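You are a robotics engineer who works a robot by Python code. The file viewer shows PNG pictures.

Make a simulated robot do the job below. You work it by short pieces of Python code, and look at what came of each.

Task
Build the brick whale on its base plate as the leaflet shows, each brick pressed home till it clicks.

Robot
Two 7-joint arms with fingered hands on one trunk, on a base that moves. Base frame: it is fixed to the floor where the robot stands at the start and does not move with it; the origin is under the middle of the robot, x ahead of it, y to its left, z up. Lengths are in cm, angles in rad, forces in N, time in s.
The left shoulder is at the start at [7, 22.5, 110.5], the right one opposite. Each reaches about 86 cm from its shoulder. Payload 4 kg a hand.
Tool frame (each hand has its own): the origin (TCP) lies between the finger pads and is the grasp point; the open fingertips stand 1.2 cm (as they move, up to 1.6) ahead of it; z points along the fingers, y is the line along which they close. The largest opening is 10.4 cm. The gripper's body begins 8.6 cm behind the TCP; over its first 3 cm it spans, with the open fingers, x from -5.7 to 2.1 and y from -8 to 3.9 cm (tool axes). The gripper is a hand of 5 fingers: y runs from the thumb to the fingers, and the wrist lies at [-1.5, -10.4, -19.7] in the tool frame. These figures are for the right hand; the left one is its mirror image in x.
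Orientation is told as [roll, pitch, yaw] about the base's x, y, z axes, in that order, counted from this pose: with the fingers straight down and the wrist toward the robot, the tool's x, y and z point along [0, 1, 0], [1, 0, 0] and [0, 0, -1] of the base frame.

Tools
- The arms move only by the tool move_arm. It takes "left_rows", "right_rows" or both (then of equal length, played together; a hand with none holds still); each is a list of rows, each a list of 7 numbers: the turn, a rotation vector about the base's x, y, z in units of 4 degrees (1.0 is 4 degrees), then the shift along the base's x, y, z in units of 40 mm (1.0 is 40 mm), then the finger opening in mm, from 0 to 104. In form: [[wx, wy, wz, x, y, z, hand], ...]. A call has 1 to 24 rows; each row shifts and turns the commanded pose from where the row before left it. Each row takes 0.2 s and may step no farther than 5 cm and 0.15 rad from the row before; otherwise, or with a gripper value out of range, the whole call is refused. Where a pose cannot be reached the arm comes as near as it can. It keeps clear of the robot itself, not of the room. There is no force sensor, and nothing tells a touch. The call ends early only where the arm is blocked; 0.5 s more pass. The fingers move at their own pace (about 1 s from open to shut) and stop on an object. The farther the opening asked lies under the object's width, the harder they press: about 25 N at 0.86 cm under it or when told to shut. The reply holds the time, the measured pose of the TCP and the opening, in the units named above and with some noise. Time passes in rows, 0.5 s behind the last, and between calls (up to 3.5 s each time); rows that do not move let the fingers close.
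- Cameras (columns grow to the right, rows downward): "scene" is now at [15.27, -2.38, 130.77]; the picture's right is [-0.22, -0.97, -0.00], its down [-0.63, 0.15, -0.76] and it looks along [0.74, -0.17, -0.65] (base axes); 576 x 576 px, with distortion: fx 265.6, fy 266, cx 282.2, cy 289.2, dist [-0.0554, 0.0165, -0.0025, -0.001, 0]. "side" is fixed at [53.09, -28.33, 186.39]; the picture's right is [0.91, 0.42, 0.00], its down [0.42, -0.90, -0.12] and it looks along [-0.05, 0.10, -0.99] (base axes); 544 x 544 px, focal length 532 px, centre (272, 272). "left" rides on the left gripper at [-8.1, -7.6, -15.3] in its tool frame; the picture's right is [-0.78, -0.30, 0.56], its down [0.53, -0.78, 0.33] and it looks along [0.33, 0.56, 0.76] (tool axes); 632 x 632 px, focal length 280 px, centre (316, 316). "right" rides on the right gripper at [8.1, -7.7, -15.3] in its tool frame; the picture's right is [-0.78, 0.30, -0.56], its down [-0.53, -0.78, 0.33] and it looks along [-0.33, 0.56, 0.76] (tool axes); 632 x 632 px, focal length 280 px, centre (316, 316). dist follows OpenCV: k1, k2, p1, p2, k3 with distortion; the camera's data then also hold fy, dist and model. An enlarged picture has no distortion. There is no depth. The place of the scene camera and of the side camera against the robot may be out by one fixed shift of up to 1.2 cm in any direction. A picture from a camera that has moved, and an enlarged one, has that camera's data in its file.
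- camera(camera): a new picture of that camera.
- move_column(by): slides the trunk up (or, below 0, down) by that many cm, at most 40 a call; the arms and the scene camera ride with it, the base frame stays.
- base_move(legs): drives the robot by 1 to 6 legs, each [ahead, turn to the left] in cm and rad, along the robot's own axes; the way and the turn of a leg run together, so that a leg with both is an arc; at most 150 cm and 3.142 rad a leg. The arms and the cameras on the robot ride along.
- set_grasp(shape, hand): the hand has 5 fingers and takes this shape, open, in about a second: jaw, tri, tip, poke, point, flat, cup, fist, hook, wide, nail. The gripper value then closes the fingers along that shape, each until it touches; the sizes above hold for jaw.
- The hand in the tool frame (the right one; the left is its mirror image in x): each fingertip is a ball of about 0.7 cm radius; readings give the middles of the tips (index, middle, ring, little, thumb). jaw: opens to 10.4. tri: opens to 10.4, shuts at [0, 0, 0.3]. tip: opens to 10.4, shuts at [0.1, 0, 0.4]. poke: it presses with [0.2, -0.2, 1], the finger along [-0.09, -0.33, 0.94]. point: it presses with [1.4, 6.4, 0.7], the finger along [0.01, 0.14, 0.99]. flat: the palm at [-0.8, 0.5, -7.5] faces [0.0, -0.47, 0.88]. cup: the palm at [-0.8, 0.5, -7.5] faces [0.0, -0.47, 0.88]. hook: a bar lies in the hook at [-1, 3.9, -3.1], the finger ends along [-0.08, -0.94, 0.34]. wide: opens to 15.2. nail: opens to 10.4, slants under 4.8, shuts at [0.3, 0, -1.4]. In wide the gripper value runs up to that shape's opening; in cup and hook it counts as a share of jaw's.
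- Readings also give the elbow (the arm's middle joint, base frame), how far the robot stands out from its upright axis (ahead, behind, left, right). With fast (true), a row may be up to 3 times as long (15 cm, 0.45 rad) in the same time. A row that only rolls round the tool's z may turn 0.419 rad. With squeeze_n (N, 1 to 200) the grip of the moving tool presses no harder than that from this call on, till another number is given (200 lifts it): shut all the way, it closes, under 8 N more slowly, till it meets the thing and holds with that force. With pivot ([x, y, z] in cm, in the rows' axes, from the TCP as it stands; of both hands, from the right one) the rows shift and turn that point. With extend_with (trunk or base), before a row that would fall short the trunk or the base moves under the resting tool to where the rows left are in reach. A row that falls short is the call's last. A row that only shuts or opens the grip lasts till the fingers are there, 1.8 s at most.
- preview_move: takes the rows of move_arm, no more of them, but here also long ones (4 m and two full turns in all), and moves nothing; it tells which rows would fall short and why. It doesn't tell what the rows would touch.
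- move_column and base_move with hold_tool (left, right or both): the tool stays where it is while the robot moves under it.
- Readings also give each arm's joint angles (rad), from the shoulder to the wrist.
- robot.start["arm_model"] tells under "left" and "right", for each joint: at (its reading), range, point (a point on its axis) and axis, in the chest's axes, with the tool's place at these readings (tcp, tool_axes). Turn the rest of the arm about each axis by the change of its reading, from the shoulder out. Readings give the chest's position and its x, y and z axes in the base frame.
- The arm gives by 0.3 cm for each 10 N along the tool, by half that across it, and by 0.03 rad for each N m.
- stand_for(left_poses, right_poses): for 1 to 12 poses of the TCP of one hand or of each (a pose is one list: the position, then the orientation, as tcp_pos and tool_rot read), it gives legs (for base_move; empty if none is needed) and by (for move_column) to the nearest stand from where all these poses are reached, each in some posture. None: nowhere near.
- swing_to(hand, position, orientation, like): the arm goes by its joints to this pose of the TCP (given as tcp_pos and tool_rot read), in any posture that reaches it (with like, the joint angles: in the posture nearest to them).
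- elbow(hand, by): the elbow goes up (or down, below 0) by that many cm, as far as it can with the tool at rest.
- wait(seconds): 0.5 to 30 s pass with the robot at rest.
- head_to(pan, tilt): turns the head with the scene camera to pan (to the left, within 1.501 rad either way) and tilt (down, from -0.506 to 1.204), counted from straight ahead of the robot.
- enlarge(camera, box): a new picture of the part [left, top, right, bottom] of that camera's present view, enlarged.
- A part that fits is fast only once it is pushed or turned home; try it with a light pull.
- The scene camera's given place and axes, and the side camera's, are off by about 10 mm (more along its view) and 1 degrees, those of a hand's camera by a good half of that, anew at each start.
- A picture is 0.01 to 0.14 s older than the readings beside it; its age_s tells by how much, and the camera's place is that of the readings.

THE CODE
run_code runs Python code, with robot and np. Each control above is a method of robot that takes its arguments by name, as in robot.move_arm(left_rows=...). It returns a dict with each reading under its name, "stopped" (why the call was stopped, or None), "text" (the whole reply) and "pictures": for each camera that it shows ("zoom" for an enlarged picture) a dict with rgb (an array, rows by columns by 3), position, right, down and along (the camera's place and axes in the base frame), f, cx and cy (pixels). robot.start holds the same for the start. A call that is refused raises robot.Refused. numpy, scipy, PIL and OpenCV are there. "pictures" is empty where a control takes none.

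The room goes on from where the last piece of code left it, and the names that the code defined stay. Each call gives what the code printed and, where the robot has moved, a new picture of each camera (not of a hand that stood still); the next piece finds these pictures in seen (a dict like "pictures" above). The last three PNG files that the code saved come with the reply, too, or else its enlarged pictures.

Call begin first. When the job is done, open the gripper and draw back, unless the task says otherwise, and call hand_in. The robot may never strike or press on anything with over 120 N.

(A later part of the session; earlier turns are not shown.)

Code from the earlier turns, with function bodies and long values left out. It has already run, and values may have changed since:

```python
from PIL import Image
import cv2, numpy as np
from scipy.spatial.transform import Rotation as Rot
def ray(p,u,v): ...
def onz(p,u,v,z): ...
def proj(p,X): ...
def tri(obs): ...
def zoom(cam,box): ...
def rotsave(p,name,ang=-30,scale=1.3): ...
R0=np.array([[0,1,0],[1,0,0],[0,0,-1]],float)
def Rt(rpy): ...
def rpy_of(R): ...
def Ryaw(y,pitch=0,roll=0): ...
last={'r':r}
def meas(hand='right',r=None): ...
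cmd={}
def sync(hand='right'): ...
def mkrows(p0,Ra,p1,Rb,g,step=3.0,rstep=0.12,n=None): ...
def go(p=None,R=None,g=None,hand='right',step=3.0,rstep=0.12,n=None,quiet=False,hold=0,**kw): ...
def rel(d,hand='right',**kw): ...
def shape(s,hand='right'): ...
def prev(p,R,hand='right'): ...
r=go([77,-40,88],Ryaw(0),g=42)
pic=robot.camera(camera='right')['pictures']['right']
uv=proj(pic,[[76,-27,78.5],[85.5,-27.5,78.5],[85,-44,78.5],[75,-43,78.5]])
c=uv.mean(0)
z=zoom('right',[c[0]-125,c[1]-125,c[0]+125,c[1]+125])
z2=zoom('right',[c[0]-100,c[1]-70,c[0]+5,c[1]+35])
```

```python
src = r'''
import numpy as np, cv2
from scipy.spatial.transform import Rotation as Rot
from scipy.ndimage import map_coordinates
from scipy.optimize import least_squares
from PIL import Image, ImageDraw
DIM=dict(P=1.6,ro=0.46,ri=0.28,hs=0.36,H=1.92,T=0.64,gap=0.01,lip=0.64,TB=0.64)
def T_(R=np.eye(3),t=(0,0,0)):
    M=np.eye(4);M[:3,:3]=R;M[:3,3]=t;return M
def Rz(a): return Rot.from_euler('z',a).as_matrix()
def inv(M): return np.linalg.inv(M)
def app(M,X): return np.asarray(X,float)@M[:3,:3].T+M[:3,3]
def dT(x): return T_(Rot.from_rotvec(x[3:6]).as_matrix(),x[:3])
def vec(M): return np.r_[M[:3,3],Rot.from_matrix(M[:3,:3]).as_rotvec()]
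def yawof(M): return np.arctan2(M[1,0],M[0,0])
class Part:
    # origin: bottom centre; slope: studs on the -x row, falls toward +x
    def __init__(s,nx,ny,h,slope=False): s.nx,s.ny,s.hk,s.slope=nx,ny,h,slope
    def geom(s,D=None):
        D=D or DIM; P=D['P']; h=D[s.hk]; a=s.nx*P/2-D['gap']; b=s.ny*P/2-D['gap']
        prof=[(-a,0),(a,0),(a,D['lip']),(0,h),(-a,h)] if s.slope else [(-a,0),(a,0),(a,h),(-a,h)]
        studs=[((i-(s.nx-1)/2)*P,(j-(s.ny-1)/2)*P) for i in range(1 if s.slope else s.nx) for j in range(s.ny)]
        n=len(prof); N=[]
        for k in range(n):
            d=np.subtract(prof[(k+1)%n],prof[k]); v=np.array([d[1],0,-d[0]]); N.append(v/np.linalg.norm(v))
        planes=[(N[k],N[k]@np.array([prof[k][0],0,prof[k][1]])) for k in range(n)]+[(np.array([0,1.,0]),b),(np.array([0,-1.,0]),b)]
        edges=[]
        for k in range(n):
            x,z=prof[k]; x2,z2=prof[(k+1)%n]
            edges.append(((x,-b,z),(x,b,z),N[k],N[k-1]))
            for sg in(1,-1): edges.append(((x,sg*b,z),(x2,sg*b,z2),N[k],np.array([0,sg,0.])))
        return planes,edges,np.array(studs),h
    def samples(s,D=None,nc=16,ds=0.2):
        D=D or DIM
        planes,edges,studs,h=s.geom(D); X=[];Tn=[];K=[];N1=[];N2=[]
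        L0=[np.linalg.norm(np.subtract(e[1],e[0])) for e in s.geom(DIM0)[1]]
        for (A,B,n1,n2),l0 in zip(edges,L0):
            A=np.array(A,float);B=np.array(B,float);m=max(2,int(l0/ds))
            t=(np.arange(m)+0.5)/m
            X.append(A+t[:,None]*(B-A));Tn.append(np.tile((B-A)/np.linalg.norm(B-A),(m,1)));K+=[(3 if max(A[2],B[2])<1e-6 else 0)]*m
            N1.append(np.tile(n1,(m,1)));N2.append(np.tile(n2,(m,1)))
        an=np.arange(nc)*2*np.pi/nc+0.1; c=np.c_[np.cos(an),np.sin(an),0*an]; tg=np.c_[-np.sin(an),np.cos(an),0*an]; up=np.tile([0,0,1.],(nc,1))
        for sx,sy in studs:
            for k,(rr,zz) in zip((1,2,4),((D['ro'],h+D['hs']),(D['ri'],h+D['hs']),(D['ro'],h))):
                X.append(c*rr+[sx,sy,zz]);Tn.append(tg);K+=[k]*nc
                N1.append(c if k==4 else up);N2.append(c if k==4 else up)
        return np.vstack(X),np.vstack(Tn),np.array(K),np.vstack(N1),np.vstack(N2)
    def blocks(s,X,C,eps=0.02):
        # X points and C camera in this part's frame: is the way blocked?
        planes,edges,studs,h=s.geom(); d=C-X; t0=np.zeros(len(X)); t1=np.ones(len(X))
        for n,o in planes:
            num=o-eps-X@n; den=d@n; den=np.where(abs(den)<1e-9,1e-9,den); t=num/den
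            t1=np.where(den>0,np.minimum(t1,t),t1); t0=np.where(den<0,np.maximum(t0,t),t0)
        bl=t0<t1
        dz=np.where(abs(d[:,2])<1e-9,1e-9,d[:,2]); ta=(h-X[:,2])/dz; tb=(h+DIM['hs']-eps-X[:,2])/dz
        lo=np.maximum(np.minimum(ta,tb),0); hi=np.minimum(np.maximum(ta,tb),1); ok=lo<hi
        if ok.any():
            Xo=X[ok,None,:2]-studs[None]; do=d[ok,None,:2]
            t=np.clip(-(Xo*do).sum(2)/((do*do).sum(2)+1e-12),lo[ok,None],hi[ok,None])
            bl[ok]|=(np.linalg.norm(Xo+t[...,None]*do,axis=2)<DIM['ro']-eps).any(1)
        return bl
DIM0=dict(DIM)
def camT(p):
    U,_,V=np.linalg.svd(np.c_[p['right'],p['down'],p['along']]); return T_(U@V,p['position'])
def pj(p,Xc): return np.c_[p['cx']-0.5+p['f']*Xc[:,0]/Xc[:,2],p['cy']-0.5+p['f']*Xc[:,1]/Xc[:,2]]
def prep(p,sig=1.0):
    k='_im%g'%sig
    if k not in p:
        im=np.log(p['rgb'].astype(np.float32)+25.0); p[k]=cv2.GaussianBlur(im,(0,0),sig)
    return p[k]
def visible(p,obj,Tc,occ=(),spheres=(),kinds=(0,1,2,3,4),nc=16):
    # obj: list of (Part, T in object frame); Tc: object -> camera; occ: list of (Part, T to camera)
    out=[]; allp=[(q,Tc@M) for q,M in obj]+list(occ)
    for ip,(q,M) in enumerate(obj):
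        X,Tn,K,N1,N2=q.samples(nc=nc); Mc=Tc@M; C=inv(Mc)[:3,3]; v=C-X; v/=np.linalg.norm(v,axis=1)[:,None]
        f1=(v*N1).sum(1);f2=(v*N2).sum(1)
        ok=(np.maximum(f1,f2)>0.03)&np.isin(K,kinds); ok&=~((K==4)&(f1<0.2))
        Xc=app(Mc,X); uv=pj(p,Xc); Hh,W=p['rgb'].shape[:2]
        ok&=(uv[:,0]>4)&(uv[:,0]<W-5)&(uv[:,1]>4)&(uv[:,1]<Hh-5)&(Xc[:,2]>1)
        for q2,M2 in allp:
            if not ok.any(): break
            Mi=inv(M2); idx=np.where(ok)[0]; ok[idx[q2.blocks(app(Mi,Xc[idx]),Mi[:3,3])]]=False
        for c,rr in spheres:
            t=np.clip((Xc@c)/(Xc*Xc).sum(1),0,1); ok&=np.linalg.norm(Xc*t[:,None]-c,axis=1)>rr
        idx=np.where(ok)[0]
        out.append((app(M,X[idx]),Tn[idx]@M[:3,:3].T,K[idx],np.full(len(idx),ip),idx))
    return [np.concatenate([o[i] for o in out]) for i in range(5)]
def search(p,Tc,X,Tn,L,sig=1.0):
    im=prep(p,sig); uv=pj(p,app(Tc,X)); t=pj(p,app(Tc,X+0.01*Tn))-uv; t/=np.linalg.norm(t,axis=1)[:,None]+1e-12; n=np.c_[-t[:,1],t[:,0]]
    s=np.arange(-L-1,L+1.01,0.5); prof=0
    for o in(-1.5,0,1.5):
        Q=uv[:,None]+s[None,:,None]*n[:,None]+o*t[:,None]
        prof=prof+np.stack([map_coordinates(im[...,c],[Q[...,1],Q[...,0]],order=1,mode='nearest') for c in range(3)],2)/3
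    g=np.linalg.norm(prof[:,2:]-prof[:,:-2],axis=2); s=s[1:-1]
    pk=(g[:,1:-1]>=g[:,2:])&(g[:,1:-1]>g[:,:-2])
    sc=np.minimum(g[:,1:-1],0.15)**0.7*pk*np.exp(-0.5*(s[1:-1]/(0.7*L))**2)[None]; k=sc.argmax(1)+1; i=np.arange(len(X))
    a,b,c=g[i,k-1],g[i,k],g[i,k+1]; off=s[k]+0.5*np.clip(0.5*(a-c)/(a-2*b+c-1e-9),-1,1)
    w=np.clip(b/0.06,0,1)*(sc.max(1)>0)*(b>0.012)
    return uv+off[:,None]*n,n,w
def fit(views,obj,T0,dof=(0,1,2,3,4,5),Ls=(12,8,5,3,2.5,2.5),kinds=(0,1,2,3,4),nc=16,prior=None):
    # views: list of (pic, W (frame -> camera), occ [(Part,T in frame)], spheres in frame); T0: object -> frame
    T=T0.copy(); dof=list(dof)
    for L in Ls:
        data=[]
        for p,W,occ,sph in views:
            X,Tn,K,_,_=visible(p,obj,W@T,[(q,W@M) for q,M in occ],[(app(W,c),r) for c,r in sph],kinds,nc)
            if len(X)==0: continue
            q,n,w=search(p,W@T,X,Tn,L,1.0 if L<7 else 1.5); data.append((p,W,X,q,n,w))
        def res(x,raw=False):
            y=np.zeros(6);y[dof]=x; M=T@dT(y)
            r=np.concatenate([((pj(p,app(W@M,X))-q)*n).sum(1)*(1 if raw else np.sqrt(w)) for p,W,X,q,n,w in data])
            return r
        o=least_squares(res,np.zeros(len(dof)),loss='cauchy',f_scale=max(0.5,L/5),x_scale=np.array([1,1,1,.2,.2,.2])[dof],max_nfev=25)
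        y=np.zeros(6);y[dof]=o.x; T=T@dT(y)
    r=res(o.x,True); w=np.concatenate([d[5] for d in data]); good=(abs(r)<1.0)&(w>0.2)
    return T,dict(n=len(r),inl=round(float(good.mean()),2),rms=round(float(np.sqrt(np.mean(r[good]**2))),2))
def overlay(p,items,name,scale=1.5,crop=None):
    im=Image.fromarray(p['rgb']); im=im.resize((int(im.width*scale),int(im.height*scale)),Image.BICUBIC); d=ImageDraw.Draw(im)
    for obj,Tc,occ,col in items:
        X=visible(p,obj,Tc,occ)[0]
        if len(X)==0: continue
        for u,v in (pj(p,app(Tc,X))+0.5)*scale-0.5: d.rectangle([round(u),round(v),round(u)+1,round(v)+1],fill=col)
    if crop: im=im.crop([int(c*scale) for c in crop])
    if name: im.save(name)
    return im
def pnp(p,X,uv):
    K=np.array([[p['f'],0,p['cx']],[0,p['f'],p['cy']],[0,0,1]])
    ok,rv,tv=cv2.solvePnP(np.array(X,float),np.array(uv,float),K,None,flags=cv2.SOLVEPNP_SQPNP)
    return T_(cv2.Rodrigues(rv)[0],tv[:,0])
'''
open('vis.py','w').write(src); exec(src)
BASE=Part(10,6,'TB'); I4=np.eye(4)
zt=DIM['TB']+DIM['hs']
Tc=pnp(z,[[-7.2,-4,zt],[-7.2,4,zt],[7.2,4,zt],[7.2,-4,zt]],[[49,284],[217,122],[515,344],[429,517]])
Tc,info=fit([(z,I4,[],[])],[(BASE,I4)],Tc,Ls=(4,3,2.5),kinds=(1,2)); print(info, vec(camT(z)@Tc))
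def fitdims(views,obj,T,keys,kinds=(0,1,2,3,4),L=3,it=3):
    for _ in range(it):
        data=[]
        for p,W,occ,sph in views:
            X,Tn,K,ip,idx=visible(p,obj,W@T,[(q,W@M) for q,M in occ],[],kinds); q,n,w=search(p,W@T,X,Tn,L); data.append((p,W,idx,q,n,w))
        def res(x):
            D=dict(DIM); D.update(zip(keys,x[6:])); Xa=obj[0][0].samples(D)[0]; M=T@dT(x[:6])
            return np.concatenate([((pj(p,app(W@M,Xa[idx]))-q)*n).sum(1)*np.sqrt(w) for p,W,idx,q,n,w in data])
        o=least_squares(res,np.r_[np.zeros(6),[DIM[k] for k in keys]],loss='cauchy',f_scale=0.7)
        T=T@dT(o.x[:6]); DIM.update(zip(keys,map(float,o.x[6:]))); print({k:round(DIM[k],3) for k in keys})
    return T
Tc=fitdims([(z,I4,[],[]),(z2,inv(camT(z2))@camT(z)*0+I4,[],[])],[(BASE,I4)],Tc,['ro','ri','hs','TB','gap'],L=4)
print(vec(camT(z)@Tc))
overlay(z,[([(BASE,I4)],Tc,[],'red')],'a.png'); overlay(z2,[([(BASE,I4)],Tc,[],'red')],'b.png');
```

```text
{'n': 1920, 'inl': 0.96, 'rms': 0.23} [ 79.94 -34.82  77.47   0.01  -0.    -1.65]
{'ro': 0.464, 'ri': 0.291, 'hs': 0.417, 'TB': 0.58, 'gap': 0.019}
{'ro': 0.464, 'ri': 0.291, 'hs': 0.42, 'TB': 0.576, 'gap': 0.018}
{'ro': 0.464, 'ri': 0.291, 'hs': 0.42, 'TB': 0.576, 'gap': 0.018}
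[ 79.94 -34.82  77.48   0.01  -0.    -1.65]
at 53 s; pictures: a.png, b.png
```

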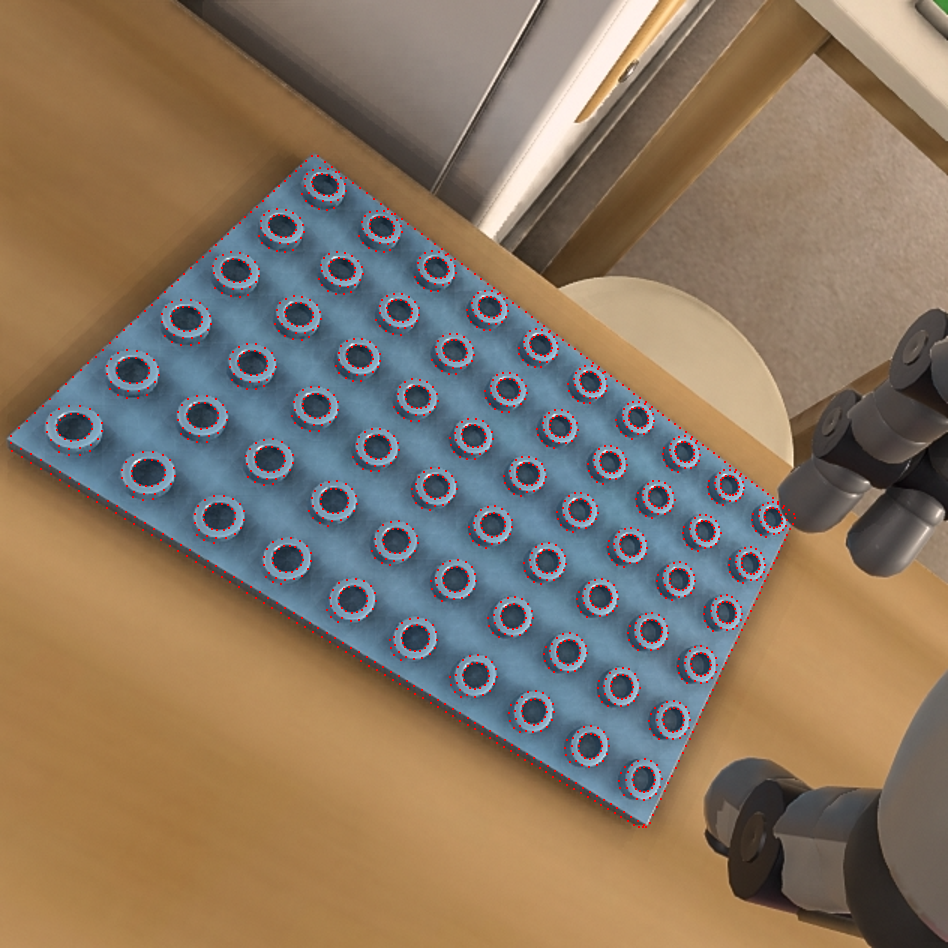

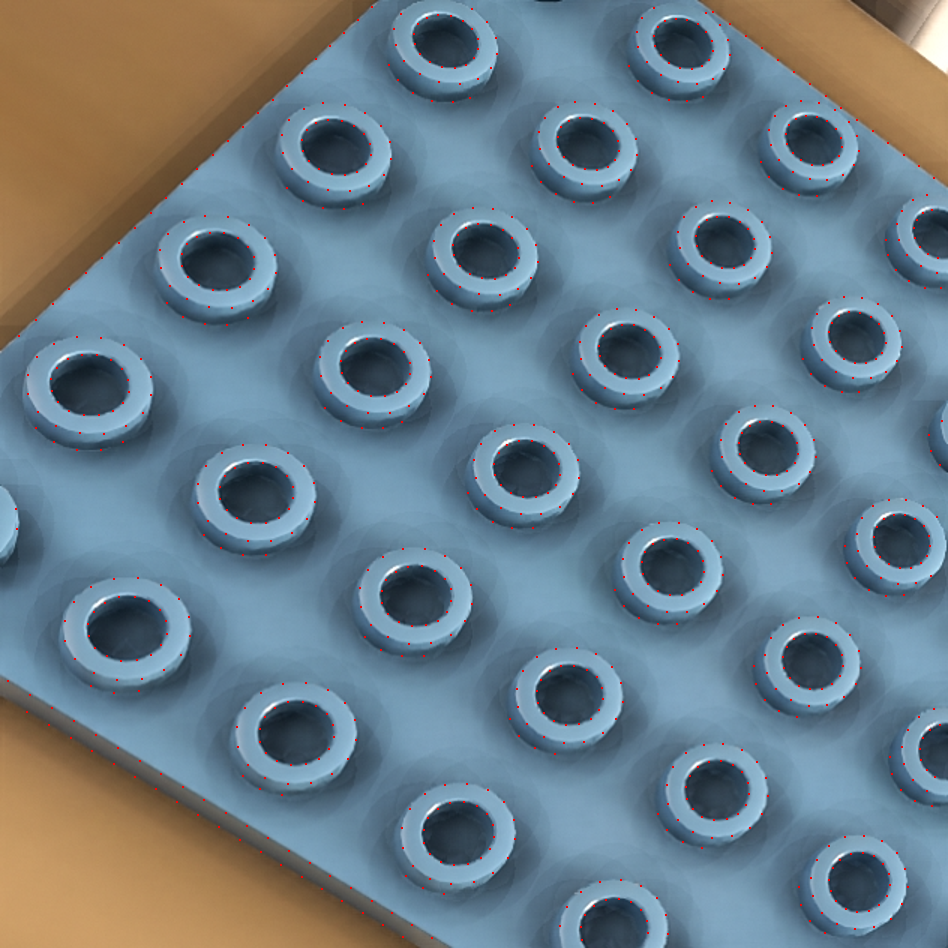

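```python
DIM['hs']=0.43; DIM['TB']=0.6
# nominal mount from reading
mp,mR=meas(); 
Xn=inv(T_(mR,mp))@camT(z); print(np.round(Xn,4))
Xc=Xn.copy()
Tplate=camT(z)@Tc
def zoomon(cam,Tcam,pts,margin=12,minsz=105):
    base={'f':280.2,'cx':316,'cy':316}
    uv=pj(base,app(inv(Tcam),pts)); lo=uv.min(0); hi=uv.max(0); c=(lo+hi)/2; s=int(min(630,max(minsz,(hi-lo).max()+2*margin)))
    l=int(np.clip(round(c[0]-s/2),0,632-s)); t=int(np.clip(round(c[1]-s/2),0,632-s))
    r=robot.enlarge(camera=cam,box=[l,t,l+s,t+s]); return r['pictures']['zoom']
def corners(q,M):
    pl,e,st,h=q.geom(); P=np.array([x[0] for x in e]+[x[1] for x in e]); P=np.vstack([P,np.c_[st,np.full(len(st),h+DIM['hs'])]]); return app(M,P)
def toolT(p): return camT(p)@inv(Xn)
cal=[]
def calview():
    mp,mR=meas(); Tcam=T_(mR,mp)@Xc
    p=zoomon('right',Tcam,corners(BASE,Tplate)); Tt=toolT(p)
    T0=inv(Tt@Xc)@Tplate
    T,info=fit([(p,I4,[],[])],[(BASE,I4)],T0,Ls=(14,10,6,4,3,2.5),nc=12)
    cal.append(dict(p=p,Tt=Tt,Tm=T_(mR,mp),Tcmd=T_(cmd['right']['R'],cmd['right']['p']),Tc=T,info=info,j=last['r']['right_joint angles']))
    print(info, vec(Tt@Xc@T))
calview()
for pos,rpy in [([77,-40,94],[0,0,0]),([72,-44,88],[0,0,0.3]),([76,-46,90],[0,0,0.8]),([77,-46,90],[0,0,1.2]),([79,-44,88],[0,0,1.55])]:
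    prev(pos,Rt(rpy)); go(pos,Rt(rpy)); calview()
print(last['r']['text'])
```

```text
[[ -0.78  -0.54  -0.33   8.15]
 [  0.3   -0.78   0.56  -7.81]
 [ -0.56   0.34   0.76 -15.34]
 [  0.     0.     0.     1.  ]]
{'n': 2001, 'inl': 0.97, 'rms': 0.25} [ 79.94 -34.82  77.44   0.01  -0.    -1.65]
every row is in reach
right fingertips at the last pose, as now bent (base frame): [[79.7, -39.1, 93.8], [79.7, -40.9, 93.8], [76.2, -42.5, 99.7], [76.1, -43.7, 100.4], [74.0, -40.0, 93.9]]
right cmd [ 77. -40.  94.] err [-0.19 -0.07 -0.01] rerr(mrad) [-2. -2. -0.] w 4.09
{'n': 1981, 'inl': 0.97, 'rms': 0.25} [ 80.07 -34.76  77.19   0.01   0.    -1.65]
every row is in reach
right fingertips at the last pose, as now bent (base frame): [[74.3, -42.4, 87.8], [74.8, -44.1, 87.8], [71.9, -46.6, 93.7], [72.2, -47.8, 94.4], [69.1, -44.9, 87.9]]
right cmd [ 72. -44.  88.] err [-0.15 -0.07  0.33] rerr(mrad) [-4.05  2.93  4.01] w 4.09
{'n': 2035, 'inl': 0.97, 'rms': 0.27} [ 80.17 -35.03  77.39   0.01   0.    -1.65]
every row is in reach
right fingertips at the last pose, as now bent (base frame): [[77.2, -43.4, 89.8], [78.5, -44.7, 89.8], [77.2, -48.3, 95.7], [78.0, -49.2, 96.4], [73.9, -48.1, 89.9]]
right cmd [ 76. -46.  90.] err [-0.11 -0.11  0.11] rerr(mrad) [2.83 0.05 3.  ] w 4.09
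{'n': 2092, 'inl': 0.48, 'rms': 0.53} [ 80.14 -35.02  77.38  -0.    -0.03  -1.65]
every row is in reach
right fingertips at the last pose, as now bent (base frame): [[77.1, -43.1, 89.8], [78.7, -43.7, 89.8], [78.9, -47.6, 95.7], [80.0, -48.1, 96.4], [75.8, -48.7, 89.9]]
right cmd [ 77. -46.  90.] err [-0.11 -0.06  0.34] rerr(mrad) [ 2.59  1.14 -2.  ] w 4.09
{'n': 2096, 'inl': 0.35, 'rms': 0.54} [ 79.83 -34.98  77.63  -0.02  -0.02  -1.65]
right hand would fall short: row 1, 2 (row 1: joint 1, 5 at its end (1 is at the shoulder); short by 1.0 cm and 0.087 rad; another posture of the arm reaches the last pose; with extend_with the robot looks for a place from which the rows are in reach)
right fingertips at the last pose, as now bent (base frame): [[78.0, -41.2, 87.8], [79.8, -41.2, 87.8], [81.4, -44.8, 93.7], [82.6, -44.9, 94.4], [78.8, -46.9, 87.9]]
right cmd [ 79. -44.  88.] err [-1.73 -1.37  1.74] rerr(mrad) [  -6.21   -7.14 -273.98] w 4.09
['right hand out of reach, approached as far as the arm can: row 1 (row 1: joint 1, 5 at its end (1 is at the shoulder); short by 0.5 cm and 0.035 rad)']
{'n': 2097, 'inl': 0.91, 'rms': 0.29} [ 80.29 -35.04  77.47   0.01   0.01  -1.65]
clock: 59.3
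left_tcp_pos: [36.2, 20.63, 107.18]
left_tool_rot: [0.0, 0.002, 0.193]
left_width: 10.39
left_shape: jaw
left_fingertips: [[-0.65, 5.81, 0.22], [1.03, 5.91, 0.37], [2.82, 6.0, 0.0], [4.33, 5.69, -1.91], [-0.11, -5.83, 0.22]]
left_joint angles: [1.593, 1.662, -0.878, 2.36, 1.658, -1.585, 0.717]
left_elbow: [3.02, 34.95, 111.74]
right_tcp_pos: [77.27, -45.37, 89.74]
right_tool_rot: [-0.008, 0.005, 1.276]
right_width: 4.09
right_shape: tri
right_fingertips: [[0.86, 2.77, 0.34], [-0.89, 2.88, 0.39], [-2.47, -0.72, -5.58], [-3.69, -0.8, -6.24], [0.05, -2.94, 0.31]]
right_joint angles: [-1.155, 2.353, 0.639, 1.011, 2.854, -1.023, -1.407]
right_elbow: [45.99, -58.94, 118.67]
right hand out of reach, approached as far as the arm can: row 1 (row 1: joint 1, 5 at its end (1 is at the shoulder); short by 0.5 cm and 0.035 rad)
right joints allow a turn about the tool's z of: [0.873, 0.0]
trunk travel left (down, up): [-60.0, 34.0]
robot x, y, heading: [8.32, -20.49, 0.188]
stands out: [69.5, 27.0, 62.6, 53.5]
chest position: [8.25, -20.53, 110.54]
chest axes: [[0.9815, 0.1915, -0.0003], [-0.1915, 0.9815, -0.0003], [0.0002, 0.0004, 1.0]]
head pan, tilt: [-0.351, 0.799]
at 59 s; pictures: scene, right, side, 081_zoom.png, 084_zoom.png, 087_zoom.png
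```

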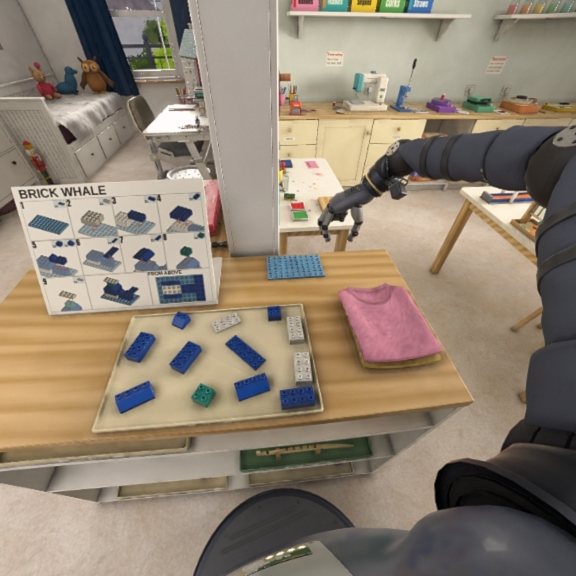

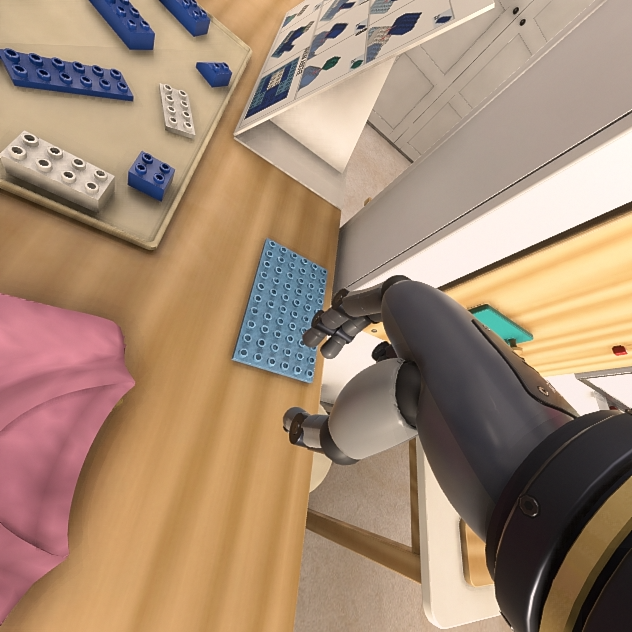

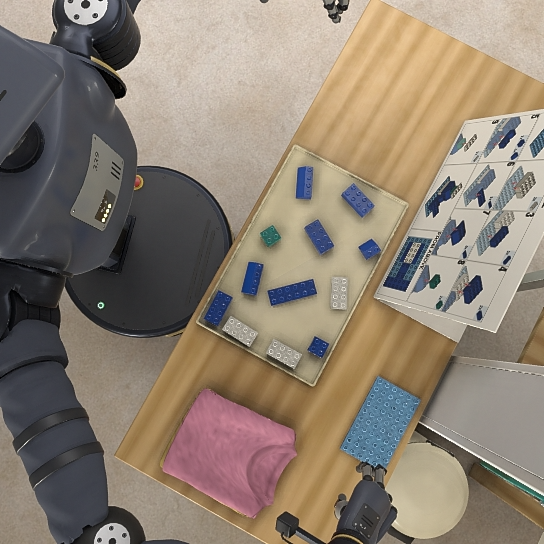

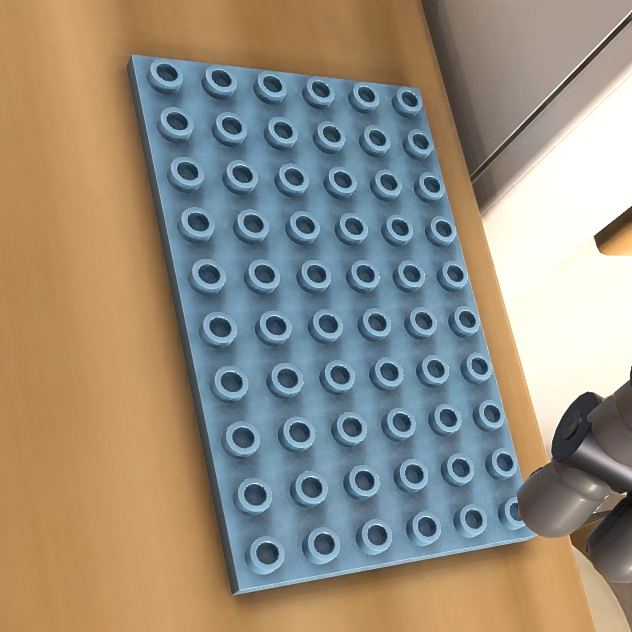

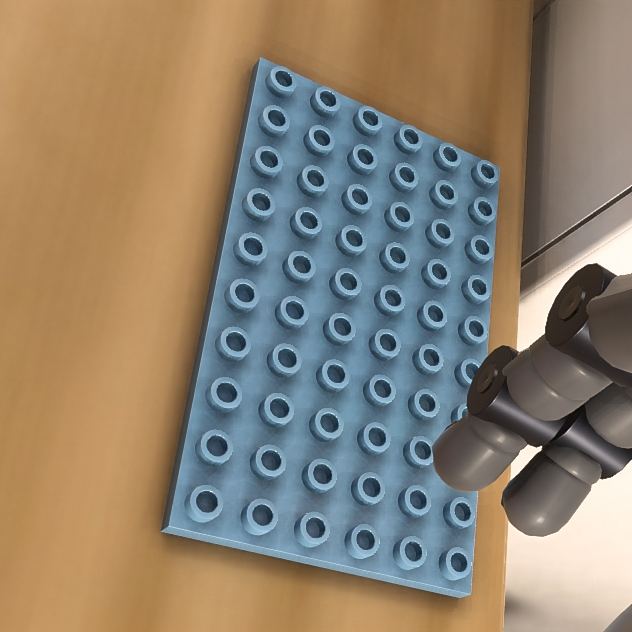

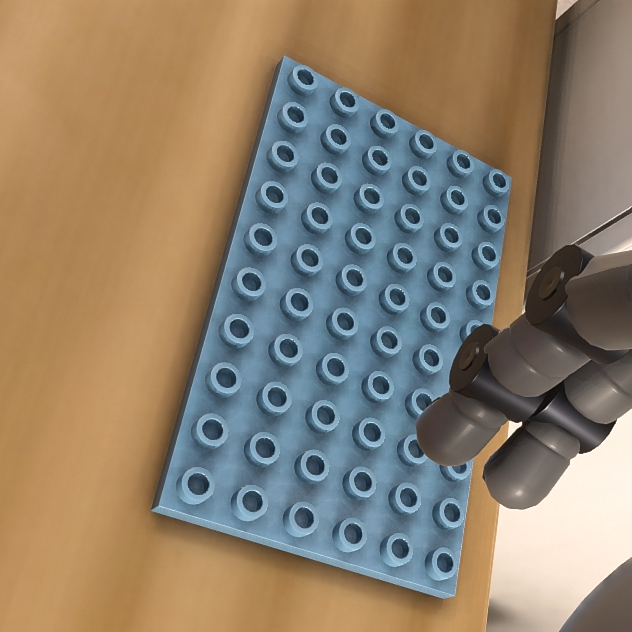

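```python
src2=r'''
def coarse(p,obj,Tc,R=25,occ=(),sph=(),angs=(0,),scales=(1,),kinds=(0,1,2,4)):
    im=prep(p,1.5); gx=np.gradient(im,axis=1); gy=np.gradient(im,axis=0); best=(-1,None); Hh,W=im.shape[:2]
    X,Tn,K,_,_=visible(p,obj,Tc,occ,sph,kinds,12)
    if len(X)>700: k=np.random.default_rng(0).choice(len(X),700,replace=False); X=X[k];Tn=Tn[k]
    nb=8; G=np.stack([cv2.GaussianBlur(np.minimum(np.linalg.norm(gx*np.cos(a)+gy*np.sin(a),axis=2),0.05).astype(np.float32),(0,0),1.0) for a in np.arange(nb)*np.pi/nb])
    G=G-G.mean(0,keepdims=True)*0.8
    G=np.pad(G,((0,0),(R+60,R+60),(R+60,R+60))); cen=X.mean(0)
    for a in angs:
      for sc in scales:
        M=Tc@T_(t=cen)@T_(Rz(a))@T_(t=-cen); cc=app(M,cen); M=T_(t=cc*(sc-1))@M; cc=cc*sc
        uv=pj(p,app(M,X)); t=pj(p,app(M,X+0.01*Tn))-uv; b=np.round((np.arctan2(t[:,0],-t[:,1])%np.pi)/np.pi*nb).astype(int)%nb
        S=np.zeros((2*R+1,2*R+1),np.float32)
        for (u,v),k in zip(np.clip(np.round(uv),-59,W+58).astype(int),b): S+=G[k,v+60:v+60+2*R+1,u+60:u+60+2*R+1]
        iv,iu=np.unravel_index(S.argmax(),S.shape)
        if S.max()>best[0]:
            c2=cc+np.array([iu-R,iv-R,0])*cc[2]/p['f']; c2*=np.linalg.norm(cc)/np.linalg.norm(c2)
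            best=(S.max(),T_(t=c2-cc)@M)
    return best[1]
'''
open('vis.py','a').write(src2); exec(src2)
def fitplate(c):
    p=c['p']; T0=inv(c['Tt']@Xc)@Tplate
    T0=coarse(p,[(BASE,I4)],T0,R=25,scales=(0.985,1,1.015))
    c['Tc'],c['info']=fit([(p,I4,[],[])],[(BASE,I4)],T0,Ls=(5,4,3,2.5),nc=12)
    print(c['info'], vec(c['Tt']@Xc@c['Tc']))
cal[-1]['Tcmd']=None
for c in cal: fitplate(c)
def calview():
    mp,mR=meas(); Tcam=T_(mR,mp)@Xc
    p=zoomon('right',Tcam,corners(BASE,Tplate)); Tt=toolT(p)
    cal.append(dict(p=p,Tt=Tt,Tm=T_(mR,mp),Tcmd=T_(cmd['right']['R'],cmd['right']['p']),j=last['r']['right_joint angles'])); fitplate(cal[-1])
go([74,-44,90],Ryaw(0.6),g=75)
for pos,rpy in [([74,-42,88],[0.3,0,0.3]),([76,-40,88],[-0.3,0,0]),([76,-40,88],[0,-0.3,0]),([74,-40,88],[0,0.25,0]),([76,-36,88],[0,0,-0.4]),([78,-36,86],[0,0,-0.08]),([78,-39,85],[0,0,-0.08])]:
    go(pos,Rt(rpy)); calview()
```

```text
{'n': 2001, 'inl': 0.97, 'rms': 0.25} [ 79.94 -34.82  77.44   0.01  -0.    -1.65]
{'n': 1981, 'inl': 0.97, 'rms': 0.25} [ 80.07 -34.76  77.19   0.01   0.    -1.65]
{'n': 2035, 'inl': 0.97, 'rms': 0.27} [ 80.17 -35.03  77.39   0.01   0.    -1.65]
{'n': 2092, 'inl': 0.93, 'rms': 0.27} [ 80.27 -35.12  77.31   0.01   0.    -1.65]
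{'n': 2096, 'inl': 0.93, 'rms': 0.28} [ 80.4  -35.13  77.47   0.     0.01  -1.65]
{'n': 2097, 'inl': 0.91, 'rms': 0.29} [ 80.29 -35.04  77.47   0.01   0.01  -1.65]
right cmd [ 74. -44.  90.] err [-1.86 -1.45  1.7 ] rerr(mrad) [  -4.04    1.35 -273.  ] w 7.7
right cmd [ 74. -42.  88.] err [-1.73 -1.67  1.87] rerr(mrad) [ -26.21   75.89 -260.35] w 7.7
{'n': 2024, 'inl': 0.94, 'rms': 0.24} [ 79.91 -34.84  77.29   0.01   0.    -1.65]
right cmd [ 76. -40.  88.] err [-1.57 -1.64  1.87] rerr(mrad) [  -2.4   -79.59 -261.55] w 7.7
{'n': 2020, 'inl': 0.97, 'rms': 0.27} [ 79.96 -35.12  77.46   0.01  -0.01  -1.65]
right cmd [ 76. -40.  88.] err [-1.82 -1.45  1.76] rerr(mrad) [  80.88    2.53 -261.87] w 7.71
{'n': 2043, 'inl': 0.97, 'rms': 0.28} [ 80.17 -34.72  77.29   0.01  -0.    -1.65]
right cmd [ 74. -40.  88.] err [-1.78 -1.42  1.79] rerr(mrad) [ -68.99   -1.38 -263.94] w 7.71
{'n': 1958, 'inl': 0.95, 'rms': 0.23} [ 79.77 -35.01  77.51   0.01  -0.01  -1.65]
right cmd [ 76. -36.  88.] err [-1.7  -1.41  1.75] rerr(mrad) [   1.89    1.21 -272.  ] w 7.71
{'n': 1971, 'inl': 0.94, 'rms': 0.25} [ 79.98 -34.74  77.21   0.01  -0.01  -1.65]
right cmd [ 78. -36.  86.] err [-1.72 -1.47  1.72] rerr(mrad) [  -5.88    1.28 -267.  ] w 7.71
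{'n': 1992, 'inl': 0.94, 'rms': 0.26} [ 79.83 -34.75  77.3    0.01  -0.01  -1.65]
right cmd [ 78. -39.  85.] err [-1.83 -1.64  1.7 ] rerr(mrad) [  -4.69    2.05 -269.  ] w 7.71
{'n': 1972, 'inl': 0.94, 'rms': 0.25} [ 79.85 -34.79  77.28   0.01  -0.01  -1.65]
at 71 s; pictures: scene, right, side, 099_zoom.png, 101_zoom.png, 103_zoom.png
```

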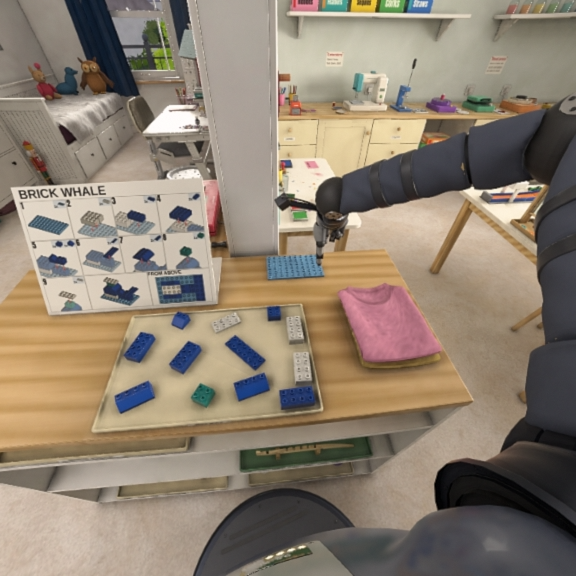

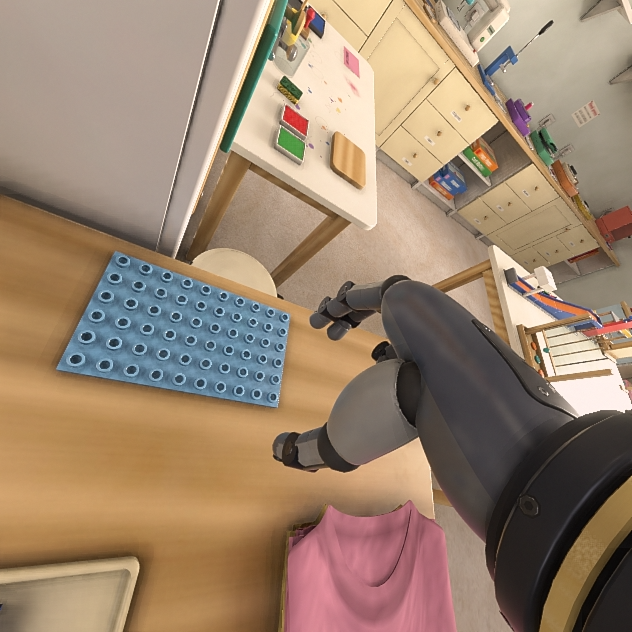

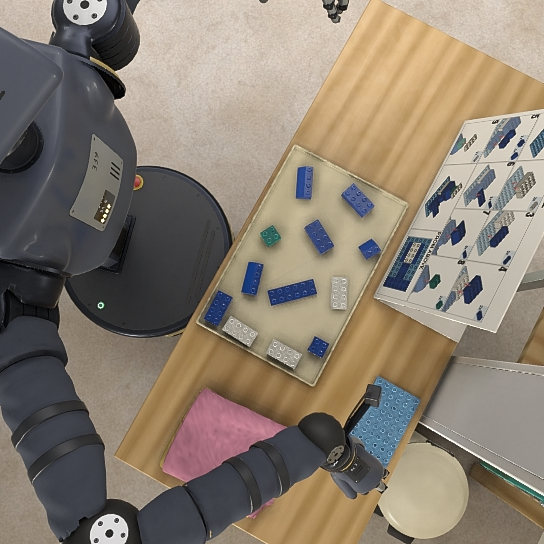

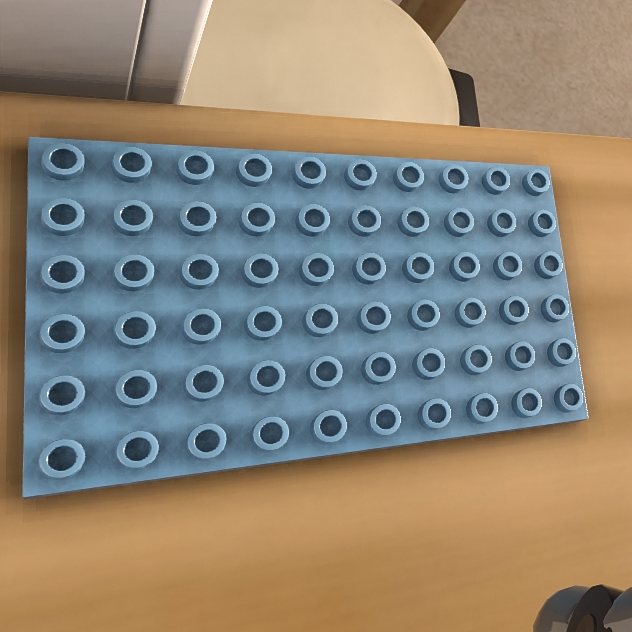

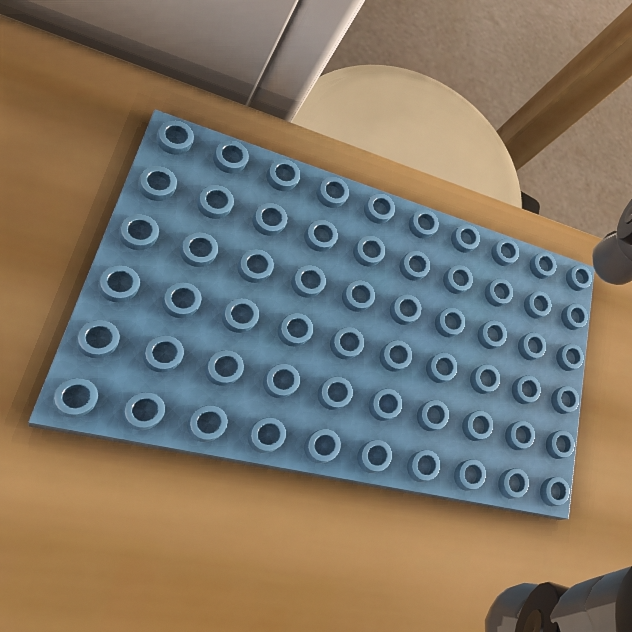

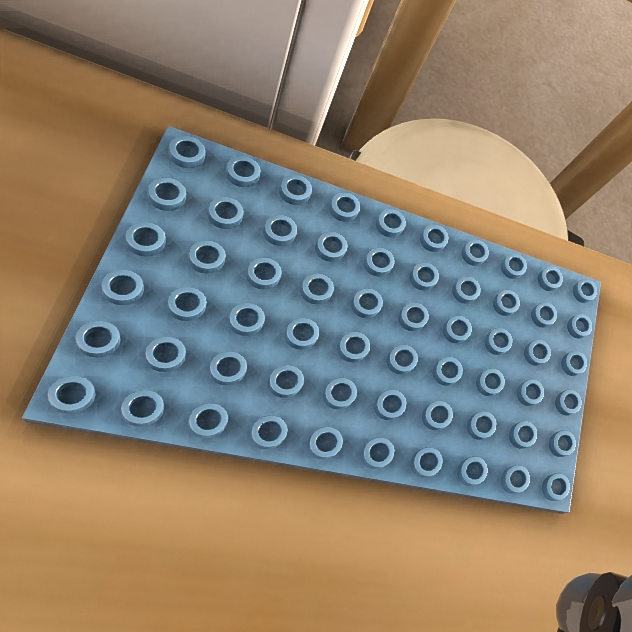

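```python
def handeye(cs,key,extra=None):
    def res(x):
        X=Xn@dT(x[:6]); Tp=T_(Rz(x[9]),x[6:9]); out=[]
        for k,c in cs:
            Tt=c[key]
            if key=='Tcmd':
                o=x[10:16] if k>5 else np.zeros(6)
                if k>5: Tt=T_(Tt[:3,:3]@Rot.from_rotvec(o[3:]).as_matrix(),Tt[:3,3]+o[:3])
            Tv=Tp@inv(c['Tc'])@inv(X)
            out.append(np.r_[Tv[:3,3]-Tt[:3,3],Rot.from_matrix(Tv[:3,:3]@Tt[:3,:3].T).as_rotvec()*30])
        return np.r_[np.concatenate(out),x[:3]*0.1]
    x0=np.r_[np.zeros(6),80,-35,77.4,-1.65]
    if key=='Tcmd': x0=np.r_[x0,-1.7,-1.5,1.7,0,0,0.27]
    o=least_squares(res,x0); print(key,np.round(o.x,4).tolist()); print(res(o.x)[:-3].reshape(-1,6)*[1,1,1,33.3,33.3,33.3]); return o.x
x1=handeye(list(enumerate(cal)),'Tt')
x2=handeye([(k,c) for k,c in enumerate(cal) if k!=5],'Tcmd')
sync('right')
```

```text
Tt [0.3483, -0.6617, -0.3603, -0.0014, -0.0041, -0.0125, 80.2101, -34.7069, 77.945, -1.6387]
[[ 0.04 -0.07 -0.1  -1.47  2.98 -0.98]
 [-0.09 -0.11  0.14 -1.13 -1.93  0.39]
 [-0.12 -0.02 -0.02  1.06 -1.3  -0.36]
 [-0.02  0.06  0.08 -0.09  2.02 -0.72]
 [-0.04  0.05 -0.11  0.76 -0.65 -0.23]
 [ 0.11 -0.02 -0.11  0.06  1.8  -0.85]
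 [-0.02  0.09  0.05 -0.81 -0.58 -4.63]
 [ 0.    0.07 -0.05  1.66 -0.71  1.5 ]
 [ 0.01 -0.11 -0.03  1.91  0.28  1.82]
 [ 0.05  0.14 -0.02 -2.75  0.75  1.44]
 [-0.05  0.02  0.12 -1.5   0.87  3.09]
 [ 0.07 -0.06  0.02  0.21  0.6   0.62]
 [ 0.07 -0.03  0.03  0.69  0.74  0.18]]
Tcmd [0.4571, -0.9319, -0.4013, -0.0084, -0.0016, -0.0074, 80.4661, -34.6154, 78.0057, -1.6476, -1.6398, -1.4805, 1.5777, 0.0014, -0.0028, 0.2721]
[[ 0.19 -0.01 -0.14 -1.28  2.66 -1.25]
 [-0.18 -0.   -0.16 -0.56 -3.79 -1.06]
 [ 0.03 -0.05  0.19 -3.45  0.9   2.11]
 [-0.04 -0.    0.01  1.56  3.07  2.15]
 [ 0.    0.06  0.1   2.06  0.92 -2.03]
 [-0.01 -0.07  0.08 -0.51 -1.89 -3.75]
 [ 0.08 -0.05  0.05  0.38  1.43  0.45]
 [-0.07  0.    0.    4.64  0.32 -1.34]
 [-0.06  0.05 -0.07  0.41 -1.74 -0.62]
 [ 0.05  0.1  -0.    0.78 -1.05  1.09]
 [-0.02  0.06 -0.   -2.92  3.06  2.88]
 [ 0.04 -0.1  -0.05 -1.83  0.87  1.42]]
at 71 s; pictures: none, as the robot has not moved
```

```python
Xc=Xn@dT(x1[:6]); Tplate=T_(Rz(x1[9]),x1[6:9])
def go(p=None,R=None,g=None,hand='right',step=3.0,rstep=0.12,n=None,quiet=False,hold=0,check=True,**kw):
    c=cmd[hand]
    p=c['p'] if p is None else np.array(p,float); R=c['R'] if R is None else R; g=c['g'] if g is None else g
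    rows=mkrows(c['p'],c['R'],p,R,g,step,rstep,n)+[[0,0,0,0,0,0,g]]*hold
    for i in range(0,len(rows),24):
        if check and (np.linalg.norm(p-c['p'])>2 or np.linalg.norm(R-c['R'])>0.1) and 'extend_with' not in kw:
            t=robot.preview_move(**{hand+'_rows':rows[i:i+24]})['text']
            if 'every row is in reach' not in t:
                if i: sync(hand)
                raise RuntimeError(t)
        r=robot.move_arm(**{hand+'_rows':rows[i:i+24]},**kw); last['r']=r
        if r['stopped'] or 'out of reach' in r['text']:
            c['g']=g; sync(hand); raise RuntimeError('STOPPED: %s | %s'%(r['stopped'],r['text'].split('\n')[-6:]))
    c['p']=p.copy(); c['R']=R.copy(); c['g']=g
    mp,mR=meas(hand)
    if not quiet: print(hand,'cmd',p,'err',mp-p,'rerr',np.round(1000*Rot.from_matrix(mR@R.T).as_rotvec()),'w',r[hand+'_width'])
    return r
r=go([70,-42,92],Ryaw(0),g=42); r=go(g=42,hold=3)
p=zoom('right',[265,310,405,450]); im=Image.fromarray(p['rgb']).resize((1000,1000),Image.BICUBIC); d=ImageDraw.Draw(im)
for X,col in((Xn,'yellow'),(Xc,'red')):
  for k in(0,1,4):
    c=app(inv(X),r['right_fingertips'][k]); n=c/np.linalg.norm(c); a=np.cross(n,[0,0,1]);a/=np.linalg.norm(a);b=np.cross(n,a)
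    an=np.linspace(0,2*np.pi,40); uv=(pj(p,c+0.7*(np.outer(np.cos(an),a)+np.outer(np.sin(an),b)))+0.5)*1000/632
    d.line([tuple(x) for x in uv],fill=col)
im.save('a.png')
AM=robot.start['arm_model']
def fk(q,hand='right'):
    m=AM[hand]; M=np.eye(4); pts=[]
    for k in range(7):
        pts.append(app(M,m['point'][k]))
        a=np.array(m['axis'][k]);a/=np.linalg.norm(a);R=Rot.from_rotvec(a*(q[k]-m['at'][k])).as_matrix();pt=np.array(m['point'][k]);M=M@T_(R,pt-R@pt)
    return M@T_(np.array(m['tool_axes']).T,m['tcp']),pts
def chest(r=None):
    r=r or last['r']; return T_(np.array(r['chest axes']).T,r['chest position'])
print(chest()); print((chest()@fk(r['right_joint angles'])[0])[:3], meas())
```

```text
right cmd [ 70. -42.  92.] err [0.04 0.19 0.1 ] rerr [-1. -1.  1.] w 4.12
right cmd [ 70. -42.  92.] err [0.06 0.18 0.07] rerr [0. 0. 0.] w 4.14
[[  0.98  -0.19   0.     8.17]
 [  0.19   0.98   0.   -20.61]
 [  0.     0.     1.   110.41]
 [  0.     0.     0.     1.  ]]
[[  0.     1.    -0.    69.99]
 [  1.    -0.    -0.   -41.8 ]
 [ -0.    -0.    -1.    91.97]] (array([ 70.06, -41.82,  92.07]), array([[ 0.,  1.,  0.],
       [ 1.,  0.,  0.],
       [ 0.,  0., -1.]]))
at 73 s; pictures: scene, right, side, a.png
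```

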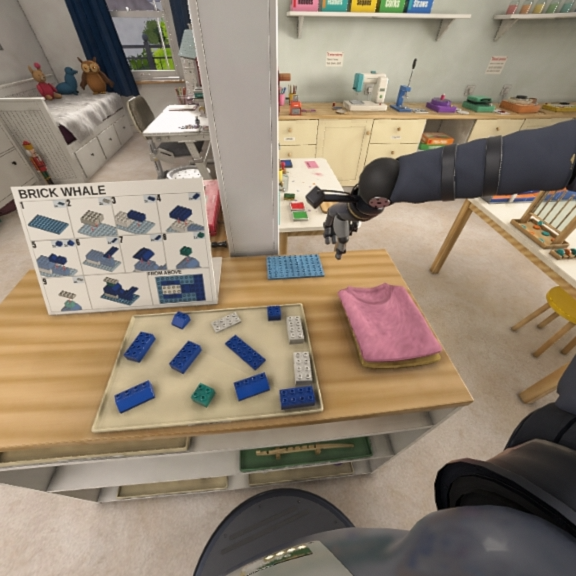

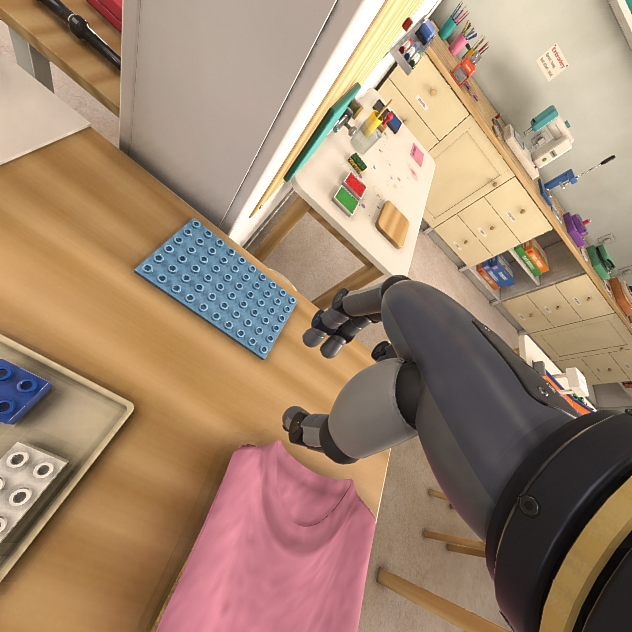

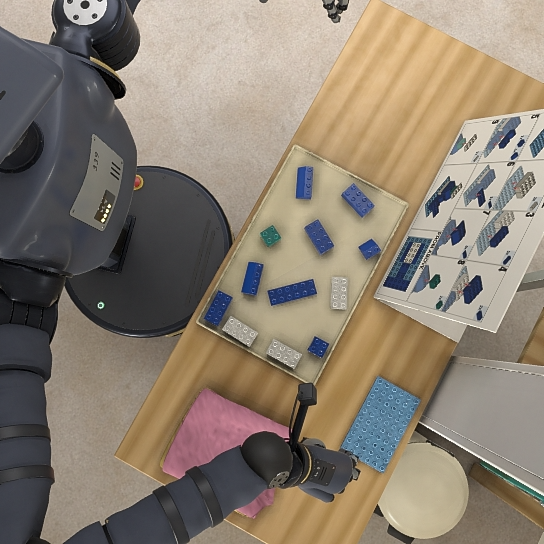

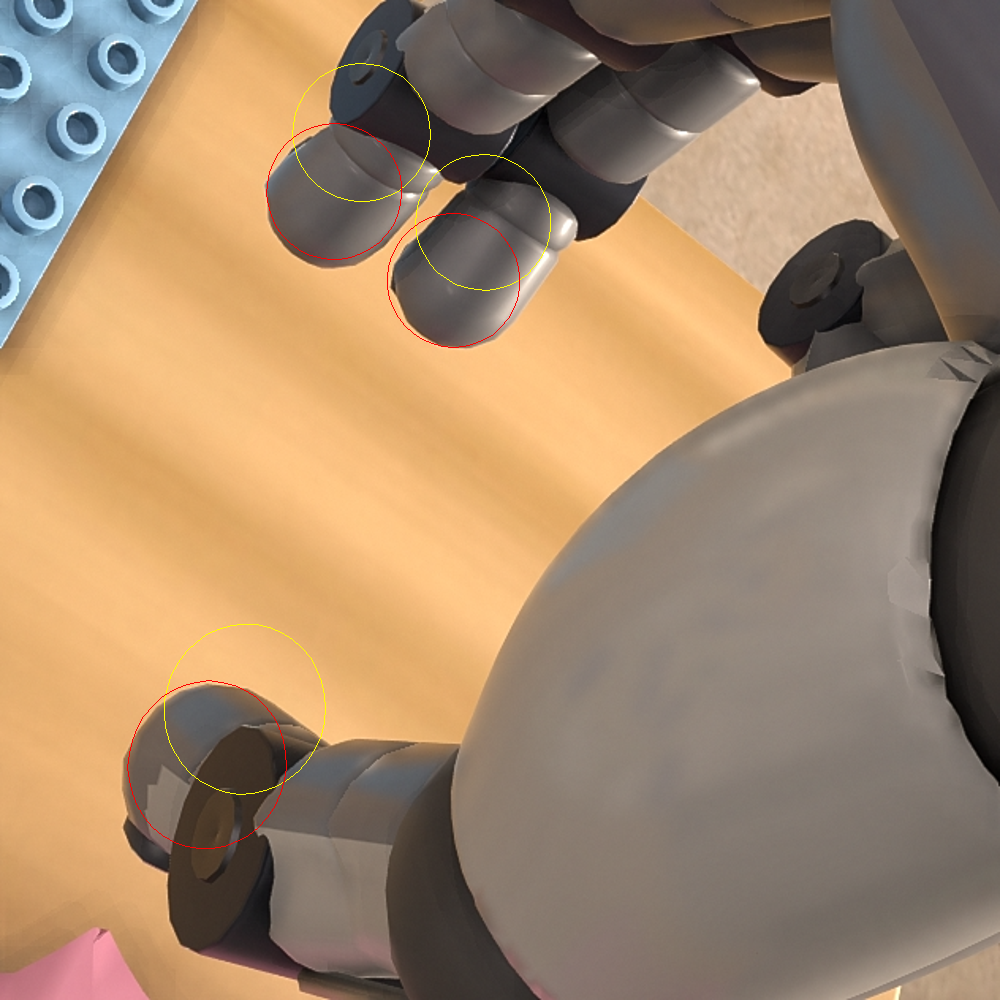

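```python
ZT=77.95
sz=zoom('side',[180,130,430,400])
B24=Part(4,2,'H');B22=Part(2,2,'H');S24=Part(2,4,'H',True);S22=Part(2,2,'H',True);P26=Part(6,2,'T');P24=Part(4,2,'T')
# side camera offset from the plate
sp=zoom('side',[335,375,425,475])
off=app(Tplate,[-7.2,-4,DIM['TB']+DIM['hs']])-onz(sp,272,36,ZT+1.03); print(off)
def init(q,a,b,kind):
    h=ZT+0.25+DIM[q.hk]+DIM['hs']; A=onz(sz,*a,h)+off;Bb=onz(sz,*b,h)+off; d=Bb-A; an=np.arctan2(d[1],d[0])
    st=q.geom()[2]; e=st[-1]-st[0]; yaw=an-np.arctan2(e[1],e[0]); c=(A+Bb)/2-Rz(yaw)@np.r_[(st[0]+st[-1])/2,0]
    print(kind,'len',np.linalg.norm(d),np.linalg.norm(e)); return [q,T_(Rz(yaw),[c[0],c[1],ZT+0.25])]
parts={'S1':init(S24,(280,125),(282,79),'S1'),'S2':init(S24,(168,323),(177,275),'S2'),'s':init(S22,(402,248),(414,237),'s'),
'B1':init(B24,(356,127),(405,155),'B1'),'B2':init(B24,(279,197),(320,232),'B2'),'B3':init(B24,(105,332),(93,384),'B3'),
'G':init(B22,(192,209),(214,214),'G'),'b':init(B22,(290,440),(313,432),'b'),
'WA':init(B24,(115,399),(167,410),'WA'),'WB':init(B24,(205,446),(257,455),'WB'),'P':init(P26,(209,346),(284,307),'P'),'w':init(P24,(334,304),(349,353),'w')}
for k in('S1','S2','s'):
    q,M=parts[k]; c=app(M,[-0.8,0,0]); M=M@T_(t=[-0.8,0,0])@T_(Rz(np.pi))@T_(t=[0.8,0,0]); parts[k][1]=M
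for k,(q,M) in parts.items(): print(k,M[:3,3],round(yawof(M),2))
W=inv(T_(t=off)@camT(sz))
overlay(sz,[([(q,I4)],W@M,[],'red') for q,M in parts.values()],'a.png')
go([53,-36,89],Ryaw(0.0),g=75)
```

```text
[ 0.16  0.72 -0.  ]
S1 len 4.801314934040216 4.800000000000001
S2 len 4.872522994118698 4.800000000000001
s len 1.6532012119428305 1.6
B1 len 5.688720877439923 5.059644256269407
B2 len 5.410415760428983 5.059644256269407
B3 len 5.248936796533089 5.059644256269407
G len 2.264262125742502 2.2627416997969525
b len 2.3887064101352675 2.2627416997969525
WA len 5.226117789504566 5.059644256269407
WB len 5.153759782412945 5.059644256269407
P len 8.49244513339374 8.158431221748456
w len 5.124727852975382 5.059644256269407
S1 [46.48  3.52 78.2 ] -2.76
S2 [ 44.91 -19.21  78.2 ] -2.89
s [63.94 -3.72 78.2 ] 2.74
B1 [58.02  4.33 78.2 ] -0.42
B2 [53.66 -5.97 78.2 ] -0.61
B3 [ 41.57 -27.35  78.2 ] -1.68
G [44.75 -9.74 78.2 ] -0.58
b [ 62.84 -25.96  78.2 ] -0.02
WA [ 47.27 -29.76  78.2 ] -0.1
WB [ 57.16 -30.13  78.2 ] -0.06
P [ 53.51 -18.32  78.2 ] 0.71
w [ 62.23 -14.52  78.2 ] -1.18
right cmd [ 53. -36.  89.] err [ 0.22  0.39 -0.02] rerr [ 0. -2.  0.] w 7.65
at 74 s; pictures: scene, right, side, a.png
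```

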